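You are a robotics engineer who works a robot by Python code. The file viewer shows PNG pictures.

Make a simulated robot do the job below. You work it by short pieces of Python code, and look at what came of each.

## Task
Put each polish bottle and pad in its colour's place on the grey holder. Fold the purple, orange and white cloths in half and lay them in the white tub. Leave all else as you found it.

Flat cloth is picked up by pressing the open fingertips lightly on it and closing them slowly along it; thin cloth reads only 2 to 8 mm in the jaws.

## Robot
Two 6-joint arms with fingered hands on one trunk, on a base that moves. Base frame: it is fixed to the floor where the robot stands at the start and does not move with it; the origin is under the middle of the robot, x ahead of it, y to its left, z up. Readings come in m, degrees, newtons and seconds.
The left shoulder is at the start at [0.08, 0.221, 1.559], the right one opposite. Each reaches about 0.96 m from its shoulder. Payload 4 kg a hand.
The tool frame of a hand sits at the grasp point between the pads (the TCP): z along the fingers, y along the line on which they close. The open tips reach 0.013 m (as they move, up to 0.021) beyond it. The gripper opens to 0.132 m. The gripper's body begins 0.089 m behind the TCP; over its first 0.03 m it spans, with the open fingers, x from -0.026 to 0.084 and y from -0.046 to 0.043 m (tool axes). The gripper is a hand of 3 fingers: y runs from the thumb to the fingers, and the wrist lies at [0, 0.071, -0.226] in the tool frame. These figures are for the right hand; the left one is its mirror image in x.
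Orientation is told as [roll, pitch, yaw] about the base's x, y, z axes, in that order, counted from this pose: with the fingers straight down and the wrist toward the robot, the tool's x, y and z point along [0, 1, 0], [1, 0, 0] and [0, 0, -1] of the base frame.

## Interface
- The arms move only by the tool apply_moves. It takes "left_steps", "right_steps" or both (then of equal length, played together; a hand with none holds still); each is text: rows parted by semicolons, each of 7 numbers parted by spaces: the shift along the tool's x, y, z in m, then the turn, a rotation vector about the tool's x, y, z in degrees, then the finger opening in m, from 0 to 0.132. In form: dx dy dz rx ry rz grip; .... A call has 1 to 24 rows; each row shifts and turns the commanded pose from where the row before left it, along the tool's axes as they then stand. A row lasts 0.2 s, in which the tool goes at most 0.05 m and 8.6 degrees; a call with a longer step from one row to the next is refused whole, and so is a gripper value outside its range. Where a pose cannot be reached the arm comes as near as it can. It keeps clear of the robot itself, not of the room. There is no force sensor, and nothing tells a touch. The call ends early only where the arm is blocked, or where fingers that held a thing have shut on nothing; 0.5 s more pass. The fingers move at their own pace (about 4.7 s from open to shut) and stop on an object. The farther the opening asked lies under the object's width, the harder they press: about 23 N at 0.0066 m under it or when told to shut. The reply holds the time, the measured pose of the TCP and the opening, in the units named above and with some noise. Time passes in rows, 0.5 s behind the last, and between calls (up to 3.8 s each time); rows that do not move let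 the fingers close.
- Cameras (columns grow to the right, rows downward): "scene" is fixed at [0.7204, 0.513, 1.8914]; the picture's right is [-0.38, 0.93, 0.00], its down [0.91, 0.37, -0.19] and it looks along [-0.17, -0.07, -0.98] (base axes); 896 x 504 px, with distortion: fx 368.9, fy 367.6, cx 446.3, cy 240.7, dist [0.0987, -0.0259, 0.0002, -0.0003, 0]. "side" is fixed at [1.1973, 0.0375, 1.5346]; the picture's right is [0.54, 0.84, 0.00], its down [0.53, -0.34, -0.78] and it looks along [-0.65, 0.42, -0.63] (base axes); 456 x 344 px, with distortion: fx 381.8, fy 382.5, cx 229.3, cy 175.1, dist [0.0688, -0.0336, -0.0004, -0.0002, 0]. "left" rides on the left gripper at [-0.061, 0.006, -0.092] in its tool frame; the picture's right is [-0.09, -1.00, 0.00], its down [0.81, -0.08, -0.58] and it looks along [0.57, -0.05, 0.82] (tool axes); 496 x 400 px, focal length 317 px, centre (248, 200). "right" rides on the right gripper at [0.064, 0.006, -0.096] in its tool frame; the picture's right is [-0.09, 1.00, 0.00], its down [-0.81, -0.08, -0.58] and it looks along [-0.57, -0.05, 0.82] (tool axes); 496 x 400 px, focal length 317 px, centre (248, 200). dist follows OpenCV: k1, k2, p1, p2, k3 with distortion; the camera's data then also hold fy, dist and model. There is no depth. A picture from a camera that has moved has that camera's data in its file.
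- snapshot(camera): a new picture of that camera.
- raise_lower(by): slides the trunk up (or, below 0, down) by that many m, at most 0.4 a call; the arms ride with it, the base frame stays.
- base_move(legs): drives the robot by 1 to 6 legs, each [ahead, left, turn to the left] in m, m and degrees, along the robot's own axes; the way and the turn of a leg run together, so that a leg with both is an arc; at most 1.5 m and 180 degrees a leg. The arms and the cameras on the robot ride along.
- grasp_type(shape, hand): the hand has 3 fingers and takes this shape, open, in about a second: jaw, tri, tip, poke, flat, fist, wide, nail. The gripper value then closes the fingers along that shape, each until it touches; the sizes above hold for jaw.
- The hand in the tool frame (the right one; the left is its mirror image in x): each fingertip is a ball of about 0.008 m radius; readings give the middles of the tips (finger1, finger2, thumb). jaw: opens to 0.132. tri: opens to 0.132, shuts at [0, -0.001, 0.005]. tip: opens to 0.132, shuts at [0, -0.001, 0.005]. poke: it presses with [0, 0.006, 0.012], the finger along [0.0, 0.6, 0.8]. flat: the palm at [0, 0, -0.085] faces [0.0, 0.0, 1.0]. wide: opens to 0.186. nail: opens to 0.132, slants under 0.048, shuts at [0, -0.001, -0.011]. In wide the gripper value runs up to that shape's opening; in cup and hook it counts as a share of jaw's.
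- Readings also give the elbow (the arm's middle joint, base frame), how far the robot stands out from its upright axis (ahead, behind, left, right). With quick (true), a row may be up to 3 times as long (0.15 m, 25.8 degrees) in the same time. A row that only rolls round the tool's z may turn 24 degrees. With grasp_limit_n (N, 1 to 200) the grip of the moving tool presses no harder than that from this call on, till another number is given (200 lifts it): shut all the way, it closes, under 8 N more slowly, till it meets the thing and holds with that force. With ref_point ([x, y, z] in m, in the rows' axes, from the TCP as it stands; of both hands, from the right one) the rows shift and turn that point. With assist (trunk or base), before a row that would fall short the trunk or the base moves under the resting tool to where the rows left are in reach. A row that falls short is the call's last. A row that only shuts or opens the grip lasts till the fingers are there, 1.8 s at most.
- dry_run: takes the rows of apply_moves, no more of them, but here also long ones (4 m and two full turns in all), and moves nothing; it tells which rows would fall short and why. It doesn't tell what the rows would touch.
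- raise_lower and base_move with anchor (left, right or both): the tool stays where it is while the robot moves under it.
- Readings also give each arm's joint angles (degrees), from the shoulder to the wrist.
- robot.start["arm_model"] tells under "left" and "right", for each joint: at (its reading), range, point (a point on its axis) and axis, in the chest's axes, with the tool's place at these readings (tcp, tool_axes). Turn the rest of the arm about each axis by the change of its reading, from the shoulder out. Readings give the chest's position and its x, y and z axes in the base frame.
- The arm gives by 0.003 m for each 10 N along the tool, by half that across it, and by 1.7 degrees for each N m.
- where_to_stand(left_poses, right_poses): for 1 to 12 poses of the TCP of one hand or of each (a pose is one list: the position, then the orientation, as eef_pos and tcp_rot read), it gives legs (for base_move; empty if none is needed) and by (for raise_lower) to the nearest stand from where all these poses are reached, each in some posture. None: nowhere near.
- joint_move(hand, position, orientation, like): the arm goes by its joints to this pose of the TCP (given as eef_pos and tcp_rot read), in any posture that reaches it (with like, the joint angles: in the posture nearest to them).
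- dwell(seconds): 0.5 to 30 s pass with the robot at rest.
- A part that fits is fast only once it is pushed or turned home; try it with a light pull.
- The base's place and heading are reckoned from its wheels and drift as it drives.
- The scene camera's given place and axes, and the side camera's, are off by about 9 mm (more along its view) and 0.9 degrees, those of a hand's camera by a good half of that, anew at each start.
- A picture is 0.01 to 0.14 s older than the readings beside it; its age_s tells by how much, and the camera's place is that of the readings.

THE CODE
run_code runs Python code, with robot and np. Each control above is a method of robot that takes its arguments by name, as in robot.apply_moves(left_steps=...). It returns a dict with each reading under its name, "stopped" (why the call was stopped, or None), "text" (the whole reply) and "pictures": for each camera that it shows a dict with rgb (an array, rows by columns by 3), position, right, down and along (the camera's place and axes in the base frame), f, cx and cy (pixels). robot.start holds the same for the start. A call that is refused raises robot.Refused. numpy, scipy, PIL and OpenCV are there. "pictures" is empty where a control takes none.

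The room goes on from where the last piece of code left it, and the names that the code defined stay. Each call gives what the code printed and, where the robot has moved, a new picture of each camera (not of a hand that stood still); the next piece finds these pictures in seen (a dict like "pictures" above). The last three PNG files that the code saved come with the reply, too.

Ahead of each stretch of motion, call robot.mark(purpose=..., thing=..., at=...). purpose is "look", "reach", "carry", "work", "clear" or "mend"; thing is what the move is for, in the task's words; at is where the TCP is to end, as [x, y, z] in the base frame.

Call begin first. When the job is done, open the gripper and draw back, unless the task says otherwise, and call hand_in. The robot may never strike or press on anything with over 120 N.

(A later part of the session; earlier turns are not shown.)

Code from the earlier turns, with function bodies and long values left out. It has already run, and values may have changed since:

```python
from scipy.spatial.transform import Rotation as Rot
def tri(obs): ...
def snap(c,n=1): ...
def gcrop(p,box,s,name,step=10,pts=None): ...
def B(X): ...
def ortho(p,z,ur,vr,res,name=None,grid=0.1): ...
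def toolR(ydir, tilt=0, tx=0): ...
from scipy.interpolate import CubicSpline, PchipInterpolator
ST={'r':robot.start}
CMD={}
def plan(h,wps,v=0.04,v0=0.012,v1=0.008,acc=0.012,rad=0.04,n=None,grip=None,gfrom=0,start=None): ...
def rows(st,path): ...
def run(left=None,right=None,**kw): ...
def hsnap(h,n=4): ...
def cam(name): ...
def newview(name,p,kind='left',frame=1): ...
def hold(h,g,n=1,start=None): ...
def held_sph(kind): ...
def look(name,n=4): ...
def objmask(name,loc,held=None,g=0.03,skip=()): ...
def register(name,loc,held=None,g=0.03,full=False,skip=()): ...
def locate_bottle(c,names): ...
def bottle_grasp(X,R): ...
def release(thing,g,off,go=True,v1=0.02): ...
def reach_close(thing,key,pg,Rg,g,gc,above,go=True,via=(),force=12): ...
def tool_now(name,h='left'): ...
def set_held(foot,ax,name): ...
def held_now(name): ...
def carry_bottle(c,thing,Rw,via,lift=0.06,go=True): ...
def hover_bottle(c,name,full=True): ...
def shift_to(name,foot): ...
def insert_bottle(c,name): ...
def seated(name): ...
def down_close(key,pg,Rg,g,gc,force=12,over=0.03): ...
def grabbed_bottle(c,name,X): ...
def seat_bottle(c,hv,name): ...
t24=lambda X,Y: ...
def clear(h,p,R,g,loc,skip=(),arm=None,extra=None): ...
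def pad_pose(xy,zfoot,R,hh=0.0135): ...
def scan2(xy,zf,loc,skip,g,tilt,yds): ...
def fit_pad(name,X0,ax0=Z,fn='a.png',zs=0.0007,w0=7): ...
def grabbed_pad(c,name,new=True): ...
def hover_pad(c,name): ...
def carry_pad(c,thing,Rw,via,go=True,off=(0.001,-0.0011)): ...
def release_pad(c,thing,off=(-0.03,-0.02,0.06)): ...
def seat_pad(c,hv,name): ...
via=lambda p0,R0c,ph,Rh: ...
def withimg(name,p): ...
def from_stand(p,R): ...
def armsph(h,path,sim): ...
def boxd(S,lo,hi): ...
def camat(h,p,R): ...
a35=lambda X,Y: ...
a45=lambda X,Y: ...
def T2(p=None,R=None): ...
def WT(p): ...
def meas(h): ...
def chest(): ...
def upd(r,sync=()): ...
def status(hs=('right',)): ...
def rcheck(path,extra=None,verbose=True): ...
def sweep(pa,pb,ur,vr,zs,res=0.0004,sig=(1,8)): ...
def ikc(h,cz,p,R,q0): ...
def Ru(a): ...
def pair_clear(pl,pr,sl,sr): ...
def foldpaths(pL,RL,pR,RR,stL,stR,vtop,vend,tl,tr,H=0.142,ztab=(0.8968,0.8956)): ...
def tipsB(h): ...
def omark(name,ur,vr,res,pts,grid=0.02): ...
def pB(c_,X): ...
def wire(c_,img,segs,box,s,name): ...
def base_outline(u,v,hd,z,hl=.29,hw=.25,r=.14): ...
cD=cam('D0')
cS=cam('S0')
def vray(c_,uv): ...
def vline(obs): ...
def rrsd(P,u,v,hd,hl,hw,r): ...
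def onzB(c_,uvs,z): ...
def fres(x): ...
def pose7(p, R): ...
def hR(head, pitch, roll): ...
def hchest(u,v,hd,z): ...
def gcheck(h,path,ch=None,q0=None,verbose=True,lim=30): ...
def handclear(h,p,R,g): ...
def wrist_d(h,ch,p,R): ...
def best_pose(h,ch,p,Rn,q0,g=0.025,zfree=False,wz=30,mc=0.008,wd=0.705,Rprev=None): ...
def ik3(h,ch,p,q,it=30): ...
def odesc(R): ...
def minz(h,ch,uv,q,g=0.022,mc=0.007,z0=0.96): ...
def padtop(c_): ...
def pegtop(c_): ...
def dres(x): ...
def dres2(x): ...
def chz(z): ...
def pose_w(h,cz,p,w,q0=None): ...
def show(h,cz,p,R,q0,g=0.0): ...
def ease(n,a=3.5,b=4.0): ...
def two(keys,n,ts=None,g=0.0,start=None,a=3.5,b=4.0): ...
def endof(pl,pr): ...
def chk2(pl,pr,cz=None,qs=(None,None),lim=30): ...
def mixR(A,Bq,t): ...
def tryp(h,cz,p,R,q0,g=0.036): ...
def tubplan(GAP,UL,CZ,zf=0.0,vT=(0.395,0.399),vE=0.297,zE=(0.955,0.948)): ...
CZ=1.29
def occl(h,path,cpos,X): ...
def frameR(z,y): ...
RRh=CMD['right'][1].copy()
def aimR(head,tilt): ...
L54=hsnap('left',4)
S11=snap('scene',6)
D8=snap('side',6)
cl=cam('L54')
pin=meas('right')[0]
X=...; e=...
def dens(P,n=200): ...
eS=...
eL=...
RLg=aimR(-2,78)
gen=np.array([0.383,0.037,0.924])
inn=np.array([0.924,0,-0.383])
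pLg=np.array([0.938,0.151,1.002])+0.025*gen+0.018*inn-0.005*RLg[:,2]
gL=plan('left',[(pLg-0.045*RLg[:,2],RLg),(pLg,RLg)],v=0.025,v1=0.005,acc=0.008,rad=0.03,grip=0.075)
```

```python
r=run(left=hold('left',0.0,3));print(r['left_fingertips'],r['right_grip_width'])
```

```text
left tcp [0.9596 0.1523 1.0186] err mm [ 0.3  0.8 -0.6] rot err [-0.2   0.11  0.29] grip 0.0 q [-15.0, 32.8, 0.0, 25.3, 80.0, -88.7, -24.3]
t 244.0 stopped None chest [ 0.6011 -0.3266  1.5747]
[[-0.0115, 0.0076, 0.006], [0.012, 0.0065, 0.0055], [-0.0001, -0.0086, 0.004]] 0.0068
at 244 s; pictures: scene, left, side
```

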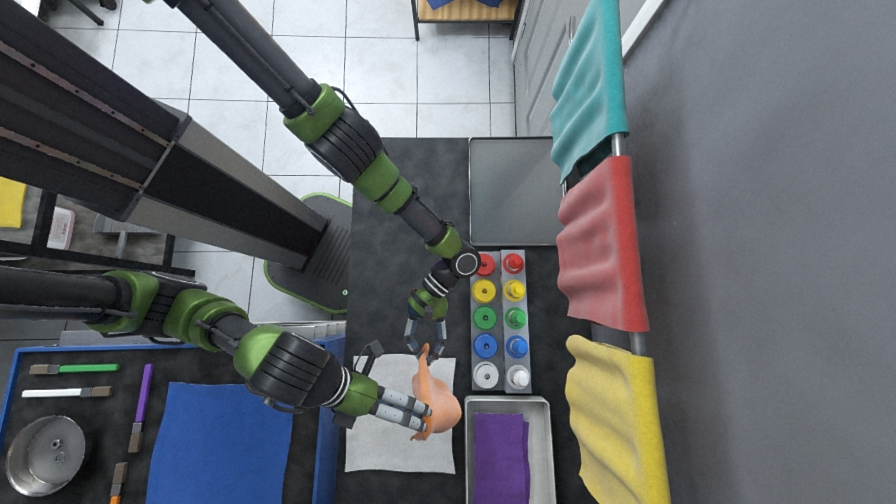

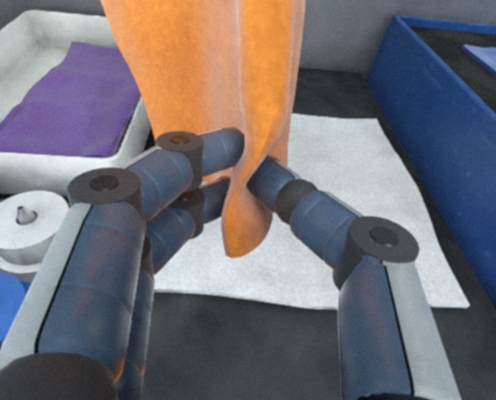

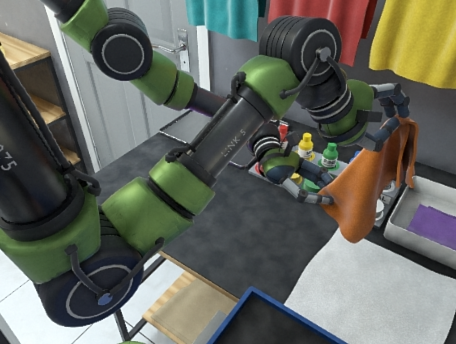

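```python
print(np.linalg.norm(CMD['left'][0]-CMD['right'][0]))
GAP=0.204;K=tubplan(GAP,1.114,CZ,0.0)
mm=np.array([1.03,0.175,1.135]);hv=np.array([GAP/2,0,0])
m0=(CMD['left'][0]+CMD['right'][0])/2;e45=np.array([np.cos(np.radians(38)),0.01,np.sin(np.radians(38))])*GAP/2
lv=two([((m0+mm)/2-e45,mixR(RLg,K['A'][1],.3),(m0+mm)/2+e45,RRh),(mm-hv,mixR(RLg,K['A'][1],.7),mm+hv,RRh)],14,ts=[0,.5,1])
qs=chk2(*lv)
o=robot.dry_run(left_steps='; '.join(rows(CMD['left'],lv[0])),right_steps='; '.join(rows(CMD['right'],lv[1])));print(o['text'][:100])
assert o['text'].startswith('every row')
robot.mark(purpose='mend',thing='orange cloth',at=WT(mm+hv))
r=run(left=lv[0],right=lv[1]);print(r['left_fingertips'],r['right_fingertips'])
```

```text
0.21772209319686867
A [-34.  59.  71.  12. -92.  45.] tilt 67 zhead 51 xhead 156 xel -33 [ 16.  54.  80.  -3. -99. -30.] tilt 72 zhead 67 xhead 164 xel -19 1.240605685875693e-06 1.5325536752606834e-06
T [-31.  63.  35.   4. -55.  48.] tilt 72 zhead 64 xhead 166 xel -33 [ 12.  61.  39.  -6. -59. -38.] tilt 73 zhead 76 xhead 176 xel -29 8.342714663766987e-06 1.3518784792723563e-06
E [-32.  57.  42.  24. -68.  63.] tilt 47 zhead 57 xhead -166 xel -38 [ 10.  52.  51. -33. -79. -53.] tilt 45 zhead 62 xhead -156 xel -38 3.989169107104927e-06 1.367361445474967e-06
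left rows 14 max err 0.0000 qmin [-24.   7.  25.  38. -89. -24.] qmax [-14.  33.  99.  80. -76.  26.] max dq 9.6 end [-24.   8.  99.  38. -76.  26.]
   {}
right rows 14 max err 0.0000 qmin [ -7.   2. 103. -16. -93. -18.] qmax [  6.   5. 122.  -9. -74. -10.] max dq 2.2 end [  6.   5. 103.  -9. -74. -18.]
   {}
   pair (np.float64(85.8), 13) step [0.013, 0.014]
every row is in reach
left fingertips at the last pose, as now bent (base frame): [[0.782, 0.529, 1.
left tcp [0.9283 0.1754 1.1349] err mm [ 0.3  0.4 -0.1] rot err [-0.16 -0.03 -0.18] grip 0.0 q [-24.2, 7.2, 0.0, 99.3, 37.9, -76.2, 26.6]
right tcp [1.1319 0.1743 1.1345] err mm [-0.1 -0.7 -0.5] rot err [-0.02  0.04  0.09] grip 0.0068 q [6.6, 4.2, 0.0, 103.8, -9.1, -74.6, -18.4]
t 248.2 stopped None chest [ 0.6011 -0.3271  1.5747]
[[-0.0115, 0.0076, 0.006], [0.012, 0.0065, 0.0055], [-0.0003, -0.0079, 0.0041]] [[0.0121, 0.0031, 0.0051], [-0.0118, 0.0054, 0.0033], [-0.0006, -0.0108, 0.0007]]
at 248 s; pictures: scene, right, left, side
```

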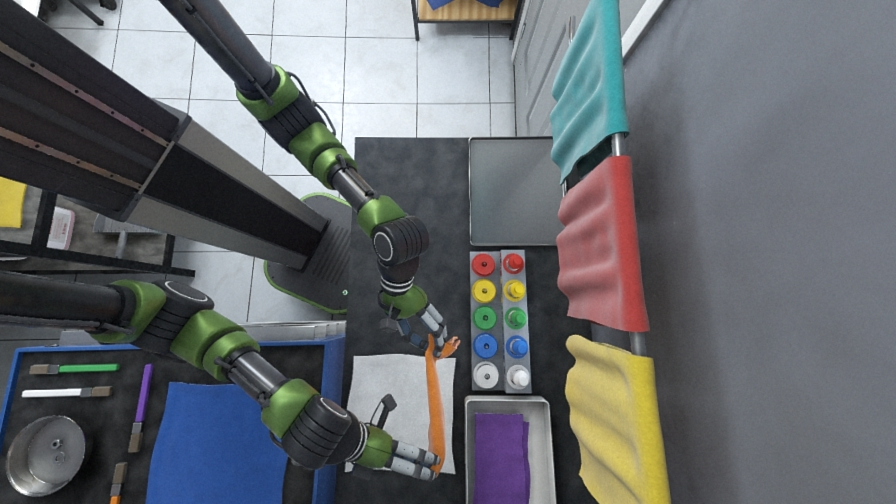

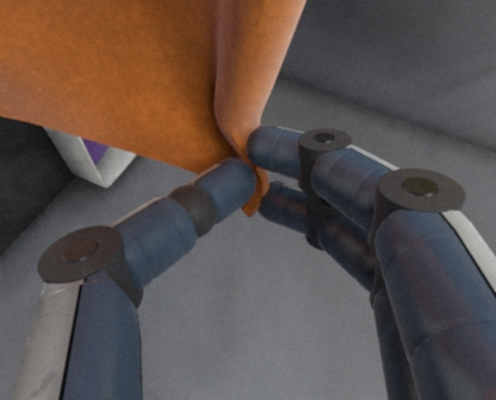

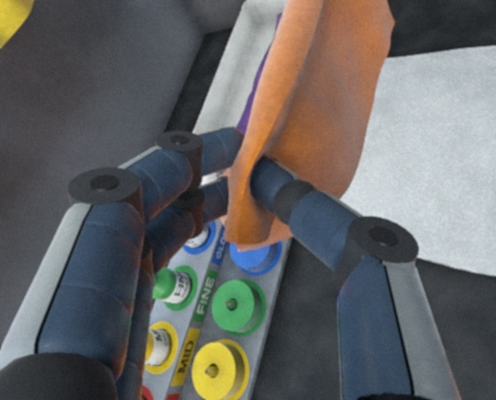

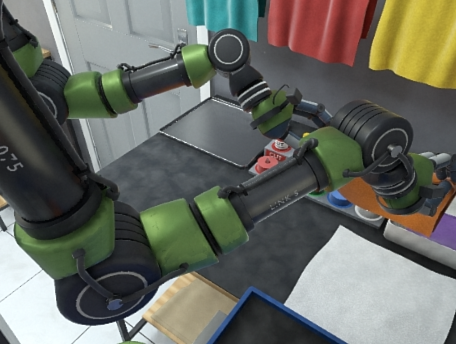

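```python
L55=hsnap('left',4);newview('L55',L55,'left',2);S12=snap('scene',6);D9=snap('side',6)
gcrop(L55,(200,0,410,280),3.5,'a.png',20);gcrop(S12,(400,310,480,490),6,'b.png',10);gcrop(D9,(300,130,456,240),6,'c.png',10)
```

```text
at 248 s; pictures: a.png, b.png, c.png
```

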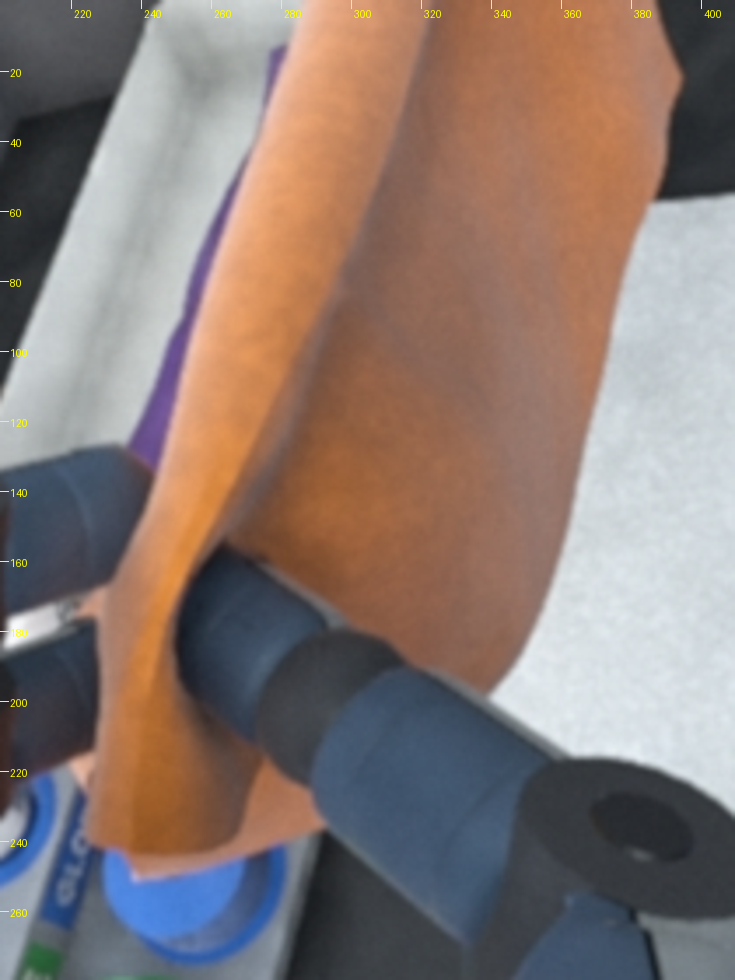

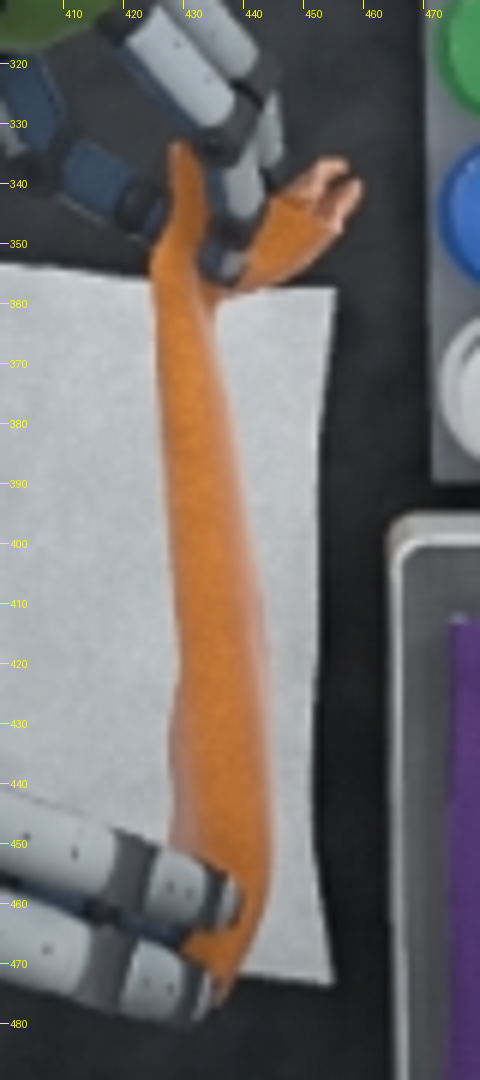

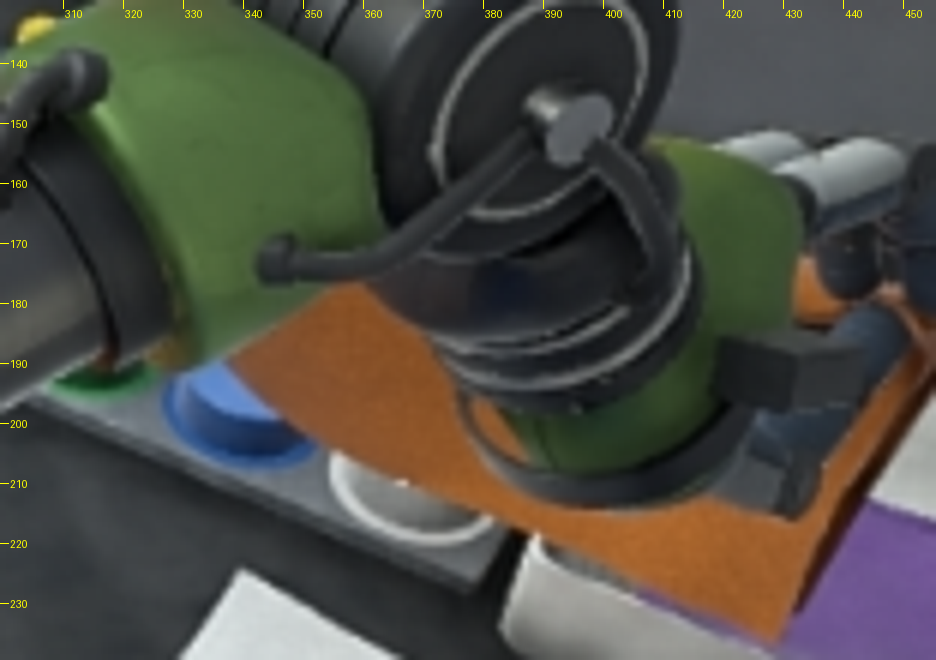

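```python
c1=two([K['A']],11);qs=chk2(*c1)
robot.mark(purpose='carry',thing='orange cloth',at=WT(K['A'][2]))
r=run(left=c1[0],right=c1[1]);print(r['left_fingertips'],r['right_fingertips'])
assert not r['stopped']
dz=CZ-0.002-chest()[0][2];print(dz)
r=robot.raise_lower(by=round(float(dz),4),anchor='both');ST['r']=r;status(('left','right'));print(r['left_fingertips'],r['right_fingertips'])
```

```text
left rows 11 max err 0.0000 qmin [-34.   8.  52.  14. -76.  27.] qmax [-24.  43.  98.  37. -58.  37.] max dq 7.1 end [-34.  43.  52.  14. -58.  37.]
   {}
right rows 11 max err 0.0000 qmin [  7.   6.  62.  -9. -74. -28.] qmax [ 16.  37. 102.  -3. -64. -18.] max dq 5.8 end [ 16.  37.  62.  -3. -64. -28.]
   {}
   pair (np.float64(63.8), 10) step [0.028, 0.028]
left tcp [1.1084 0.2849 1.1794] err mm [ 0.4 -0.1 -0.6] rot err [ 0.02  0.09 -0.13] grip 0.0 q [-34.4, 42.1, 0.0, 54.2, 13.7, -59.2, 37.5]
right tcp [1.3125 0.2846 1.1791] err mm [ 0.5 -0.4 -0.9] rot err [-0.1  -0.05 -0.14] grip 0.0068 q [16.5, 35.7, 0.0, 64.7, -3.3, -65.1, -28.2]
t 251.9 stopped None chest [ 0.6034 -0.3258  1.5747]
[[-0.0115, 0.0076, 0.006], [0.012, 0.0065, 0.0055], [-0.0003, -0.0079, 0.0041]] [[0.0121, 0.0031, 0.0051], [-0.0118, 0.0054, 0.0033], [-0.0006, -0.0108, 0.0007]]
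-0.28669999999999995
left tcp [1.1082 0.2848 1.1796] err mm [ 0.2 -0.2 -0.4] rot err [ 0.02  0.09 -0.13] grip 0.0 q [-34.4, 58.6, 0.0, 72.3, 11.7, -93.0, 45.3]
right tcp [1.3123 0.2853 1.1798] err mm [ 0.3  0.3 -0.2] rot err [-0.1  -0.05 -0.14] grip 0.0068 q [16.5, 54.1, 0.0, 81.5, -3.1, -100.1, -30.1]
t 256.8 stopped None chest [ 0.6029 -0.3262  1.2896]
[[-0.0115, 0.0076, 0.006], [0.012, 0.0065, 0.0055], [-0.0003, -0.0079, 0.0041]] [[0.0121, 0.0031, 0.0051], [-0.0118, 0.0054, 0.0033], [-0.0006, -0.0108, 0.0007]]
at 257 s; pictures: scene, right, left, side
```

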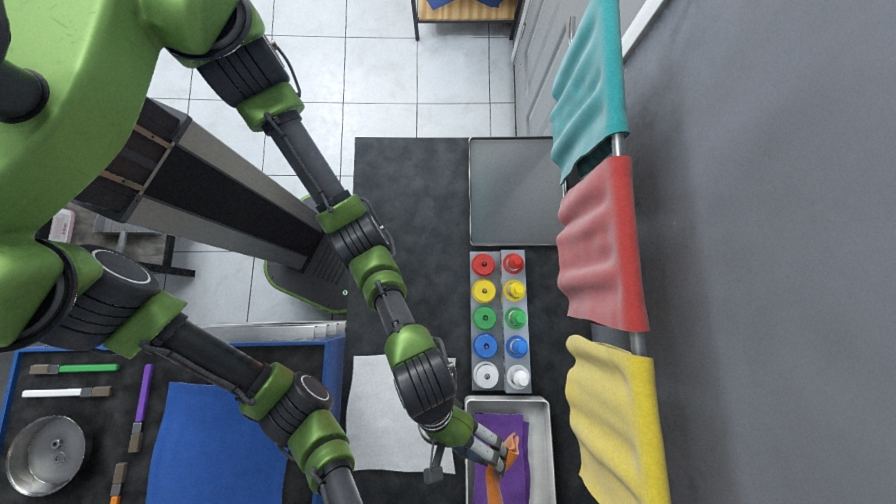

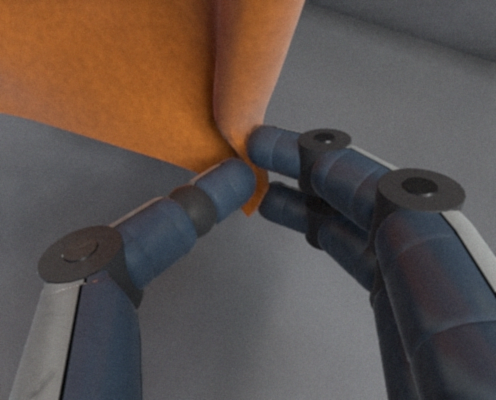

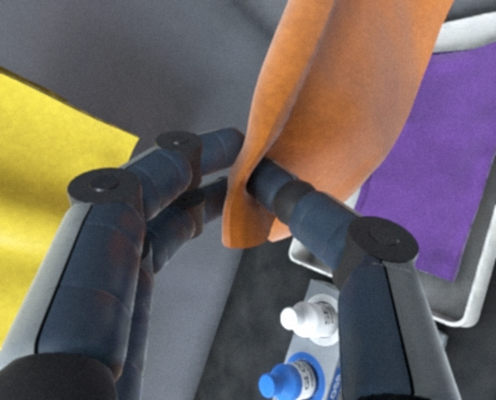

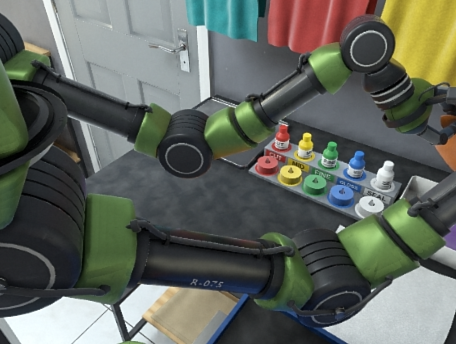

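```python
K=tubplan(GAP,1.114,1.29,0.0,vT=(0.394,0.398),vE=0.300,zE=(0.949,0.947))
E=list(K['E']);E[0]=E[0]+[0,0.011,0];K['lay'][2]=tuple(E)
k1=list(K['lay'][1]);k1[0]=k1[0]+[0,0.008,0];K['lay'][1]=tuple(k1)
k0=list(K['lay'][0]);k0[0]=k0[0]+[0,0.003,-0.006];K['lay'][0]=tuple(k0)
c2=two(K['down'],11,b=3);qs=chk2(*c2)
c3=two(K['lay'],13,a=1.5,start=endof(*c2));qs=chk2(*c3,None,qs)
o=robot.dry_run(left_steps='; '.join(rows(CMD['left'],c2[0]+c3[0])),right_steps='; '.join(rows(CMD['right'],c2[1]+c3[1])));print(o['text'][:100])
sim,oo=gcheck('left',c3[0],q0=qs[0],verbose=False);print(oo['tubN'],oo['tubL'])
assert o['text'].startswith('every row') and min(oo['tubN'][0],oo['tubL'][0])>6
robot.mark(purpose='carry',thing='orange cloth',at=WT(E[2]))
r=run(left=c2[0]+c3[0],right=c2[1]+c3[1])
```

```text
A [-34.  59.  71.  12. -92.  45.] tilt 68 zhead 51 xhead 156 xel -33 [ 16.  54.  80.  -3. -99. -30.] tilt 72 zhead 67 xhead 164 xel -19 1.2302197666079755e-06 1.6691474698635579e-06
T [-31.  61.  38.   4. -55.  48.] tilt 73 zhead 64 xhead 166 xel -34 [ 12.  59.  41.  -6. -59. -38.] tilt 74 zhead 76 xhead 175 xel -29 1.5823717581822577e-06 9.283863721593017e-06
E [-32.  60.  37.  24. -68.  63.] tilt 45 zhead 58 xhead -165 xel -36 [ 10.  53.  50. -33. -79. -53.] tilt 45 zhead 62 xhead -156 xel -38 4.493458833876841e-06 1.5594134544117564e-06
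left rows 11 max err 0.0000 qmin [-34.  57.  38.   4. -92.  45.] qmax [-31.  61.  71.  12. -55.  48.] max dq 5.2 end [-31.  61.  38.   4. -55.  48.]
   {}
right rows 11 max err 0.0000 qmin [ 12.  54.  41.  -6. -98. -38.] qmax [ 16.  59.  80.  -3. -59. -30.] max dq 5.8 end [ 12.  59.  41.  -6. -59. -38.]
   {}
   pair (np.float64(58.3), 10) step [0.022, 0.023]
left rows 13 max err 0.0000 qmin [-31.  61.  29.   5. -66.  48.] qmax [-31.  64.  37.  25. -55.  61.] max dq 2.4 end [-31.  62.  32.  25. -66.  61.]
   {'tubL': (19.0, 12), 'tubN': (12.0, 12)}
right rows 13 max err 0.0000 qmin [ 10.  53.  41. -33. -79. -53.] qmax [ 12.  59.  50.  -7. -59. -38.] max dq 3.0 end [ 10.  53.  50. -33. -79. -53.]
   {'cab': (28.3, 12), 'tubR': (28.2, 12), 'tubN': (8.6, 12)}
   pair (np.float64(25.0), 12) step [0.013, 0.014]
every row is in reach
left fingertips at the last pose, as now bent (base frame): [[0.895, 0.732, 0.
(12.0, 12) (19.0, 12)
left tcp [1.1147 0.3111 0.9482] err mm [ 0.7  0.1 -0.8] rot err [ 0.08  0.2  -0.33] grip 0.0 q [-31.7, 61.1, 0.0, 34.8, 24.3, -67.4, 61.8]
right tcp [1.3168 0.3003 0.9461] err mm [-0.2  0.3 -0.9] rot err [-0.02  0.13  0.12] grip 0.0068 q [10.2, 51.9, 0.0, 52.1, -32.5, -79.9, -53.9]
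t 262.1 stopped None chest [ 0.6028 -0.326   1.2895]
at 262 s; pictures: scene, right, left, side
```

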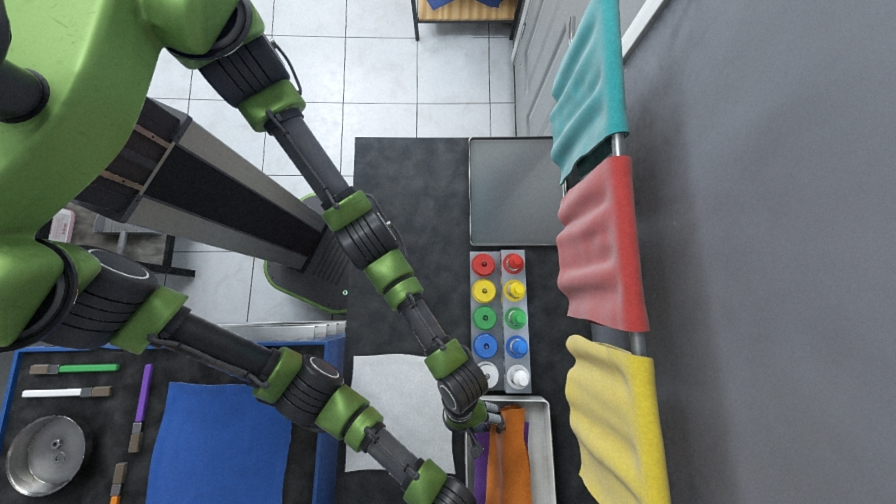

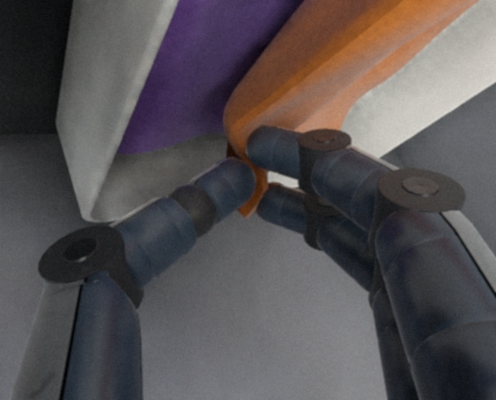

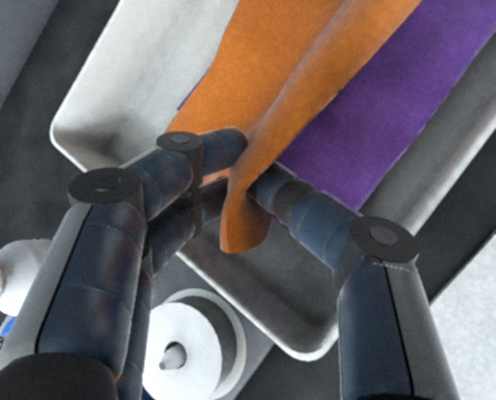

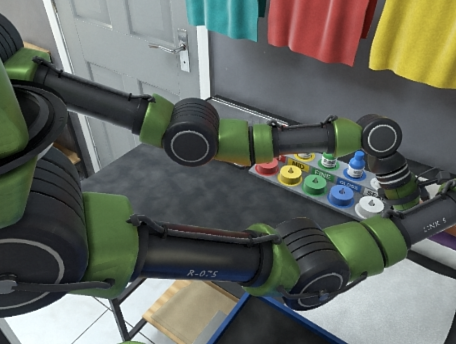

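```python
oL=[(CMD['left'][0]+[0,0,0.0012*(i+1)],CMD['left'][1],0.03) for i in range(6)]
oR=[(CMD['right'][0]+[0,0,0.0013*(i+1)],CMD['right'][1],0.03) for i in range(6)]
chk2(oL[-1:],oR[-1:])
robot.mark(purpose='clear',thing='orange cloth',at=WT(oR[-1][0]))
r=run(left=oL,right=oR)
```

```text
left rows 1 max err 0.0000 qmin [-31.  62.  34.  25. -67.  62.] qmax [-31.  62.  34.  25. -67.  62.] max dq 0 end [-31.  62.  34.  25. -67.  62.]
   {'tubL': (21.9, 0), 'tubN': (12.0, 0)}
right rows 1 max err 0.0000 qmin [ 10.  53.  51. -33. -80. -54.] qmax [ 10.  53.  51. -33. -80. -54.] max dq 0 end [ 10.  53.  51. -33. -80. -54.]
   {'cab': (29.4, 0), 'tubR': (23.9, 0), 'tubN': (9.4, 0)}
   pair (np.float64(25.4), 0) step 
left tcp [1.1144 0.3113 0.9555] err mm [ 0.4  0.3 -0.7] rot err [-0.01  0.15 -0.33] grip 0.031 q [-31.6, 61.1, 0.0, 36.1, 24.1, -68.5, 62.3]
right tcp [1.3175 0.2999 0.954 ] err mm [ 0.5 -0.1 -0.8] rot err [-0.03 -0.01  0.29] grip 0.0298 q [10.3, 52.1, 0.0, 53.0, -32.5, -80.7, -54.7]
t 264.2 stopped None chest [ 0.6028 -0.326   1.2895]
at 264 s; pictures: scene, right, left, side
```

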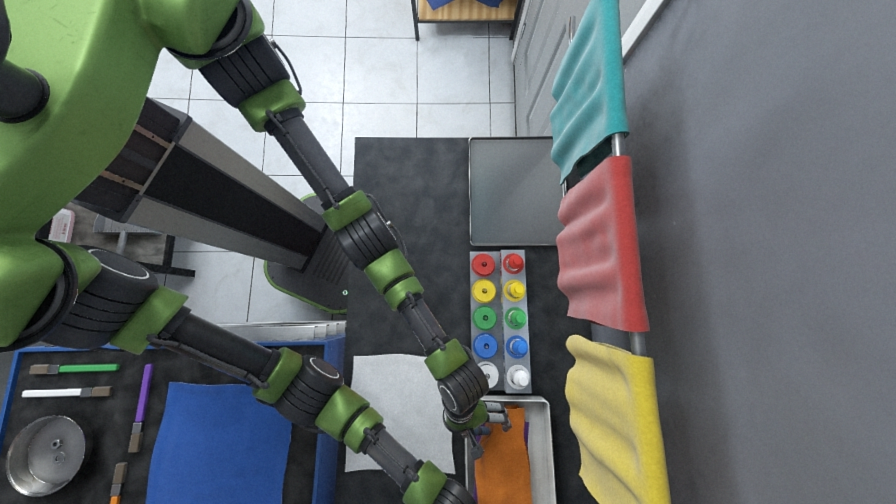

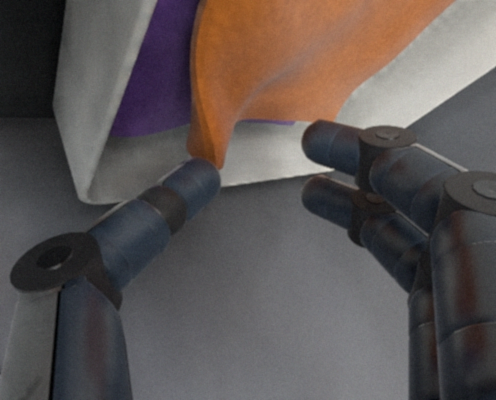

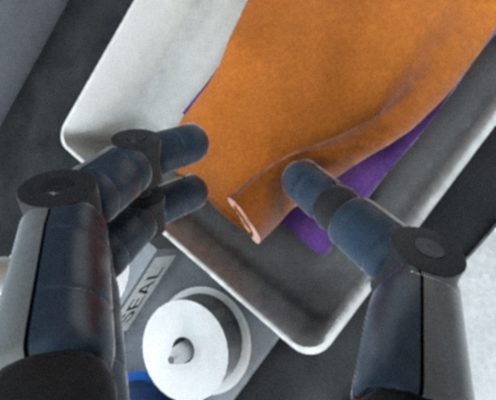

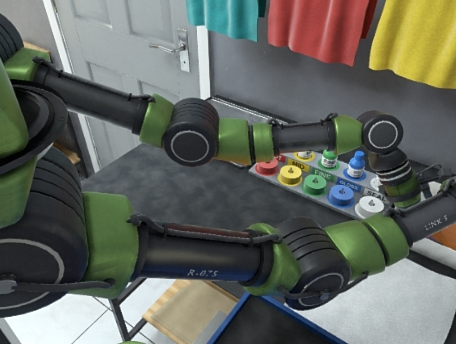

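```python
def wd(h,d): 
    p,R,g=CMD[h];v=-R[:,2].copy();v[0]*=0.4;v/=np.linalg.norm(v);return plan(h,[(p+v*d,R)],v=0.012,v0=0.006,acc=0.004,n=7,grip=0.036)
wL,wR=wd('left',0.05),wd('right',0.05);chk2(wL,wR)
r=run(left=wL,right=wR)
```

```text
left rows 7 max err 0.0000 qmin [-33.  56.  36.  22. -78.  62.] qmax [-32.  61.  52.  24. -68.  69.] max dq 3.9 end [-33.  56.  52.  22. -78.  69.]
   {'tubL': (23.5, 0), 'tubN': (12.0, 0)}
right rows 7 max err 0.0000 qmin [ 10.  49.  52. -33. -88. -60.] qmax [ 11.  53.  66. -32. -81. -54.] max dq 3.1 end [ 11.  49.  66. -32. -88. -60.]
   {'cab': (4.3, 6), 'tubR': (23.7, 0), 'tubN': (10.0, 0)}
   pair (np.float64(25.4), 0) step [0.01, 0.01]
left tcp [1.1066 0.2795 0.9937] err mm [ 0.5  0.3 -0.2] rot err [ 0.04  0.07 -0.27] grip 0.0357 q [-33.5, 55.5, 0.0, 53.6, 21.8, -78.8, 68.9]
right tcp [1.3106 0.2674 0.9913] err mm [ 0.6 -0.1 -0.9] rot err [-0.03 -0.01  0.19] grip 0.0353 q [11.4, 47.9, 0.0, 67.6, -31.6, -88.9, -61.1]
t 266.8 stopped None chest [ 0.6027 -0.3262  1.2895]
at 267 s; pictures: scene, right, left, side
```

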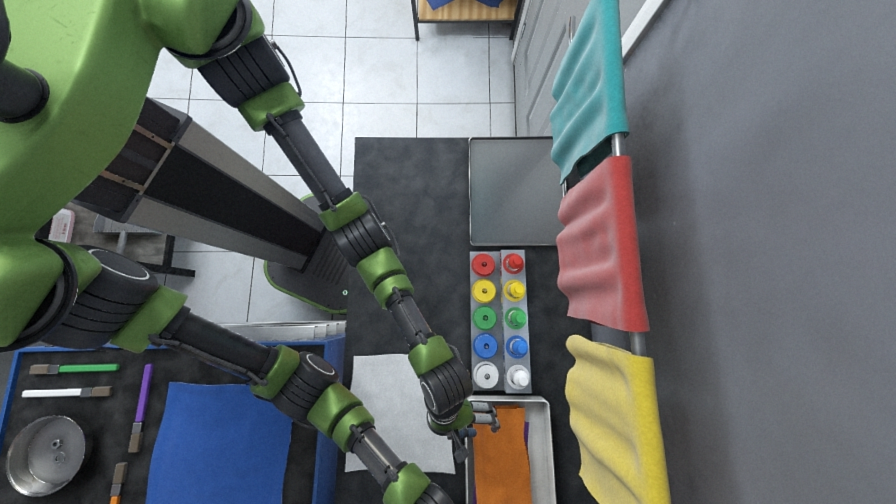

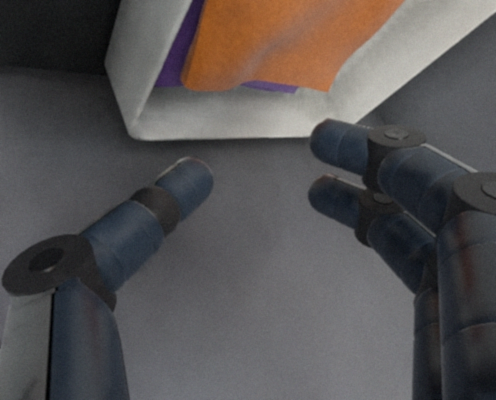

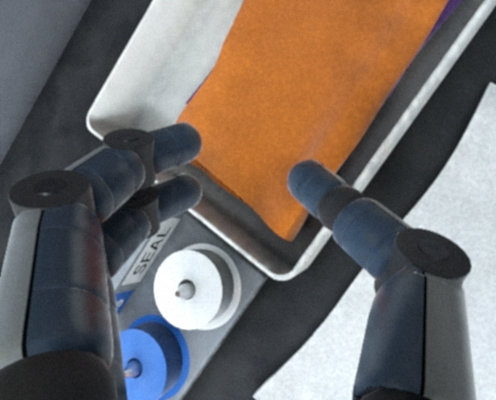

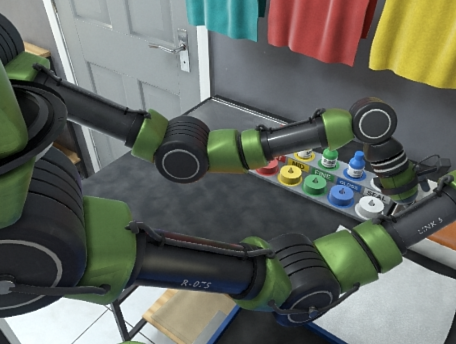

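```python
L56=hsnap('left',3);newview('L56',L56,'left',2);R17=hsnap('right',3);newview('R17',R17,'right',2)
ortho(cam('L56'),0.897,(1.03,1.40),(0.2,0.47),0.0004,'a.png',0.02)
ortho(cam('R17'),0.897,(1.15,1.42),(0.2,0.47),0.0004,'b.png',0.02)
for cz in(1.43,1.45,1.47):
    for y in(100,108): print(cz,'L',y,tryp('left',cz,(0.992,0.087,0.896),toolR(y),[-35,45,0,45,40,-90,70]),'R',tryp('right',cz,(1.208,0.087,0.896),toolR(y),[12,40,0,45,-30,-100,-50]))
```

```text
1.43 L 100 [-36.  49.  32.  37. -96.  68.] e0.000 {} R [  12.   42.   46.  -30. -115.  -52.] e0.000 {}
1.43 L 108 [-36.  46.  38.  39. -94.  76.] e0.000 {} R [  12.   40.   49.  -34. -112.  -60.] e0.000 {}
1.45 L 100 [-36.  54.  20.  37. -90.  63.] e0.000 {} R [  13.   43.   40.  -30. -111.  -49.] e0.000 {}
1.45 L 108 [-36.  48.  31.  39. -90.  73.] e0.000 {} R [  12.   41.   44.  -33. -109.  -57.] e0.000 {}
1.47 L 100 [-36.  53.  18.  37. -87.  62.] e0.007 {} R [  13.   45.   33.  -29. -106.  -47.] e0.000 {}
1.47 L 108 [-36.  53.  16.  39. -82.  67.] e0.000 {} R [  12.   42.   38.  -32. -105.  -55.] e0.000 {}
at 267 s; pictures: a.png, b.png
```

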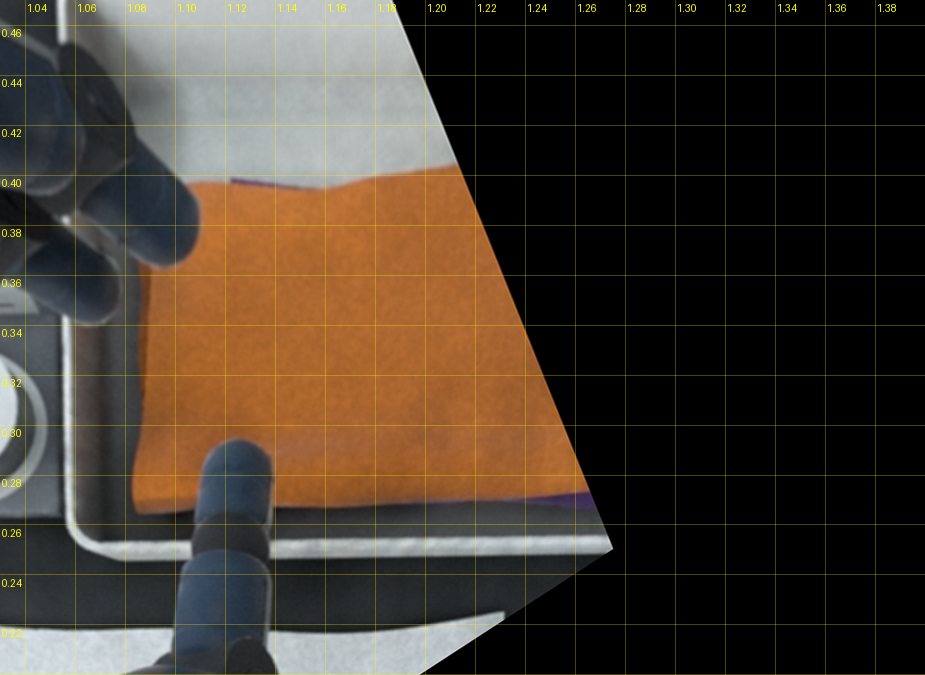

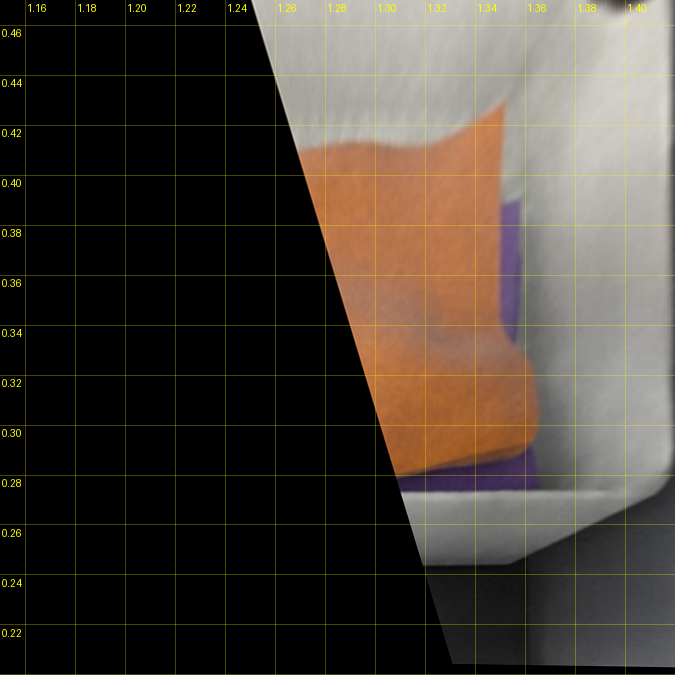

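```python
robot.mark(purpose='clear',thing='orange cloth',at=WT(CMD['right'][0]+[0,0,0.147]))
r=robot.raise_lower(by=0.147);upd(r,('left','right'));status(('left','right'))
L57=hsnap('left',2);newview('L57',L57,'left',2)
ortho(cam('L57'),0.897,(1.03,1.40),(0.2,0.47),0.0004,'a.png',0.02)
pLp=np.array([0.993,0.087,0.8958]);pRp=np.array([1.208,0.087,0.8946]);RLp=toolR(106);RRp=toolR(106)
hL=pLp+[0.002,0.0,0.05];hR_=pRp+[0.002,0.0,0.05]
aL=plan('left',[(hL+[0.03,0.05,0.07],mixR(CMD['left'][1],Ru(6)@RLp,.55)),(hL,Ru(6)@RLp)],v=0.035,v1=0.01,acc=0.012,rad=0.08,grip=0.036,n=14)
aR=plan('right',[(hR_+[0.03,0.05,0.07],mixR(CMD['right'][1],Ru(12)@RRp,.5)),(hR_,Ru(12)@RRp)],v=0.035,v1=0.01,acc=0.012,rad=0.08,grip=0.036,n=14)
qs=chk2(aL,aR)
o=robot.dry_run(left_steps='; '.join(rows(CMD['left'],aL)),right_steps='; '.join(rows(CMD['right'],aR)));print(o['text'][:100])
so_=[gcheck(h,p_,verbose=False)[1] for h,p_ in(('left',aL),('right',aR))]
if o['text'].startswith('every row') and min(v[0] for o_ in so_ for v in o_.values())>15:
    robot.mark(purpose='reach',thing='white cloth',at=WT(pRp))
    r=run(left=aL,right=aR)
```

```text
left tcp [1.1066 0.279  1.1401] err mm [0. 0. 0.] rot err [0. 0. 0.] grip 0.0357 q [-33.5, 55.5, 0.0, 53.7, 21.8, -78.9, 69.0]
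right tcp [1.3101 0.2669 1.137 ] err mm [0. 0. 0.] rot err [0. 0. 0.] grip 0.0353 q [11.3, 47.8, 0.0, 67.9, -31.6, -89.1, -61.1]
t 269.1 stopped None chest [ 0.6026 -0.3263  1.4347]
left rows 14 max err 0.0000 qmin [ -38.   40.   53.   22. -100.   69.] qmax [-33.  55.  68.  34. -79.  81.] max dq 3.5 end [ -38.   42.   53.   34. -100.   81.]
   {}
right rows 14 max err 0.0051 qmin [  11.   32.   67.  -32. -115.  -64.] qmax [ 15.  48.  81. -28. -89. -61.] max dq 3.0 end [  15.   32.   71.  -28. -115.  -62.]
   {}
   pair (np.float64(26.9), 0) step [0.029, 0.028]
right hand would fall short: row 14 (row 14: joint 5 at its end (1 is at the shoulder); short by 0.0
at 269 s; pictures: scene, right, left, side, a.png
```

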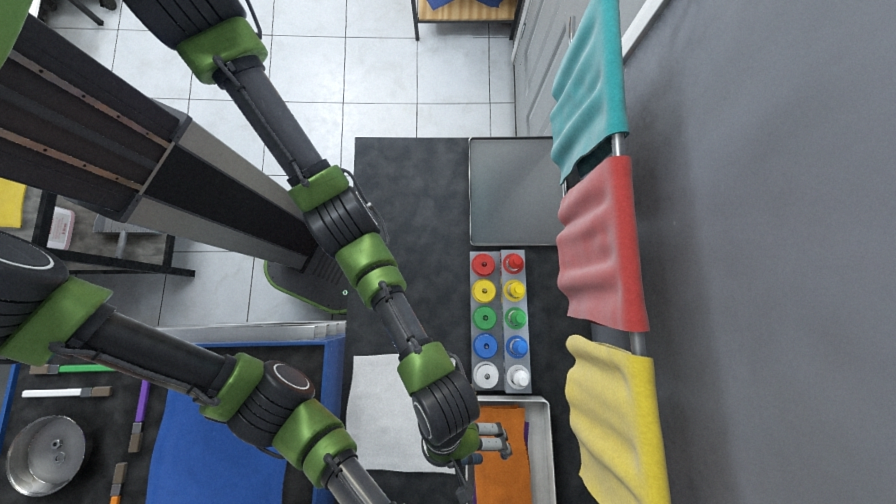

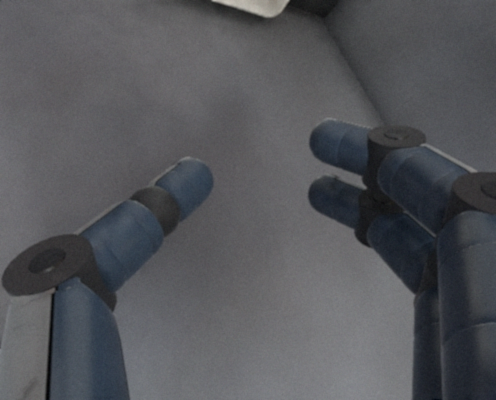

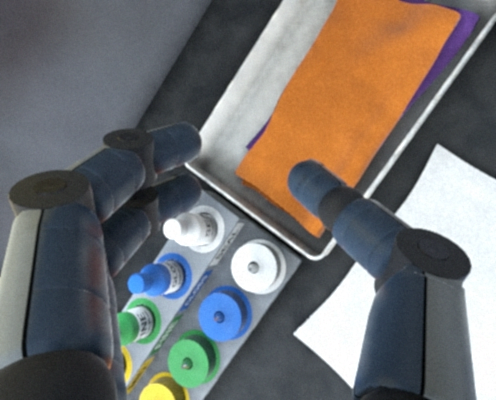

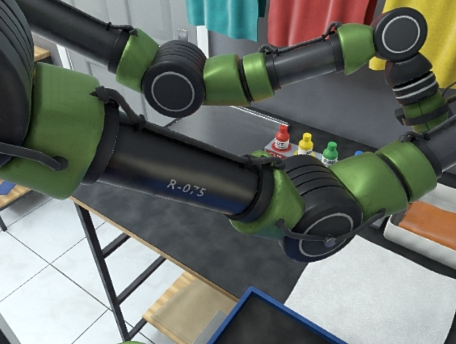

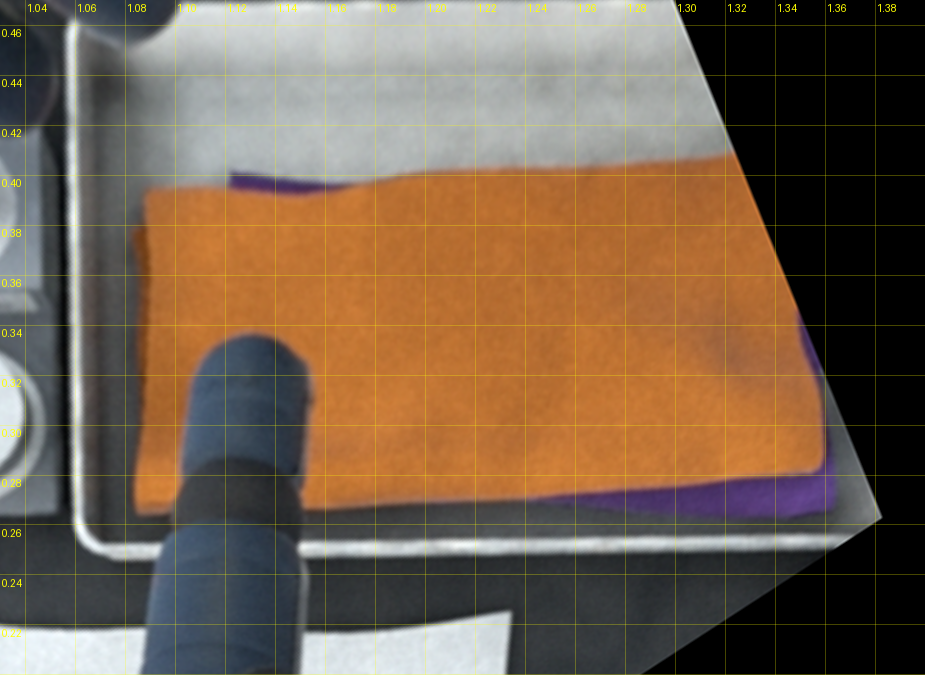

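```python
RRp=toolR(111)
def tiltH(head,a): return Rot.from_rotvec(np.radians(a)*np.array([np.sin(np.radians(head)),-np.cos(np.radians(head)),0])).as_matrix()
RhR=tiltH(65,14)@RRp
aR=plan('right',[(hR_+[0.03,0.05,0.07],mixR(CMD['right'][1],RhR,.5)),(hR_,RhR)],v=0.035,v1=0.01,acc=0.012,rad=0.08,grip=0.036,n=14)
qs=chk2(aL,aR)
dL=plan('left',[(pLp+[0,0,0.012],Ru(1)@RLp),(pLp,RLp)],n=7,v1=0.004,start=aL[-1]);dR=plan('right',[(pRp+[0,0,0.012],tiltH(65,3)@RRp),(pRp,RRp)],n=7,v1=0.004,start=aR[-1]);chk2(dL,dR,None,qs)
o=robot.dry_run(left_steps='; '.join(rows(CMD['left'],aL+dL)),right_steps='; '.join(rows(CMD['right'],aR+dR)));print(o['text'][:200])
assert o['text'].startswith('every row')
robot.mark(purpose='reach',thing='white cloth',at=WT(pRp))
r=run(left=aL,right=aR)
L58=hsnap('left',2);newview('L58',L58,'left',2);R18=hsnap('right',2);newview('R18',R18,'right',2)
ortho(cam('L58'),0.886,(0.92,1.10),(-0.07,0.25),0.0004,'a.png',0.02)
ortho(cam('R18'),0.886,(1.12,1.30),(-0.07,0.25),0.0004,'b.png',0.02)
```

```text
left rows 14 max err 0.0000 qmin [ -38.   40.   53.   22. -100.   69.] qmax [-33.  55.  68.  34. -79.  81.] max dq 3.5 end [ -38.   42.   53.   34. -100.   81.]
   {}
right rows 14 max err 0.0000 qmin [  11.   29.   67.  -33. -112.  -65.] qmax [ 13.  48.  83. -32. -89. -61.] max dq 2.9 end [  13.   29.   76.  -33. -112.  -64.]
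   {}
   pair (np.float64(26.6), 0) step [0.029, 0.027]
left rows 7 max err 0.0000 qmin [ -38.   42.   35.   35. -100.   73.] qmax [-36.  47.  52.  39. -93.  81.] max dq 4.0 end [-36.  47.  35.  39. -93.  73.]
   {'table': (-1.6, 6)}
right rows 7 max err 0.0000 qmin [  12.   29.   49.  -35. -112.  -64.] qmax [  13.   39.   74.  -33. -110.  -62.] max dq 5.7 end [  12.   39.   49.  -35. -110.  -62.]
   {'table': (-2.8, 6)}
   pair (np.float64(50.4), 0) step [0.012, 0.011]
every row is in reach
left fingertips at the last pose, as now bent (base frame): [[0.864, 0.492, 0.89], [0.845, 0.477, 0.891], [0.888, 0.443, 0.892]]
right fingertips at the last pose, as now bent (b
left tcp [0.996  0.0867 0.9471] err mm [ 1.  -0.3  1.3] rot err [0.02 0.07 0.32] grip 0.0357 q [-38.2, 41.7, 0.0, 54.8, 34.3, -100.8, 82.4]
right tcp [1.2104 0.0876 0.9462] err mm [0.4 0.6 1.6] rot err [-0.19 -0.    0.14] grip 0.0353 q [13.0, 28.3, 0.0, 77.6, -33.0, -112.2, -64.8]
t 272.4 stopped None chest [ 0.6025 -0.3266  1.4348]
at 272 s; pictures: scene, right, left, side, a.png, b.png
```

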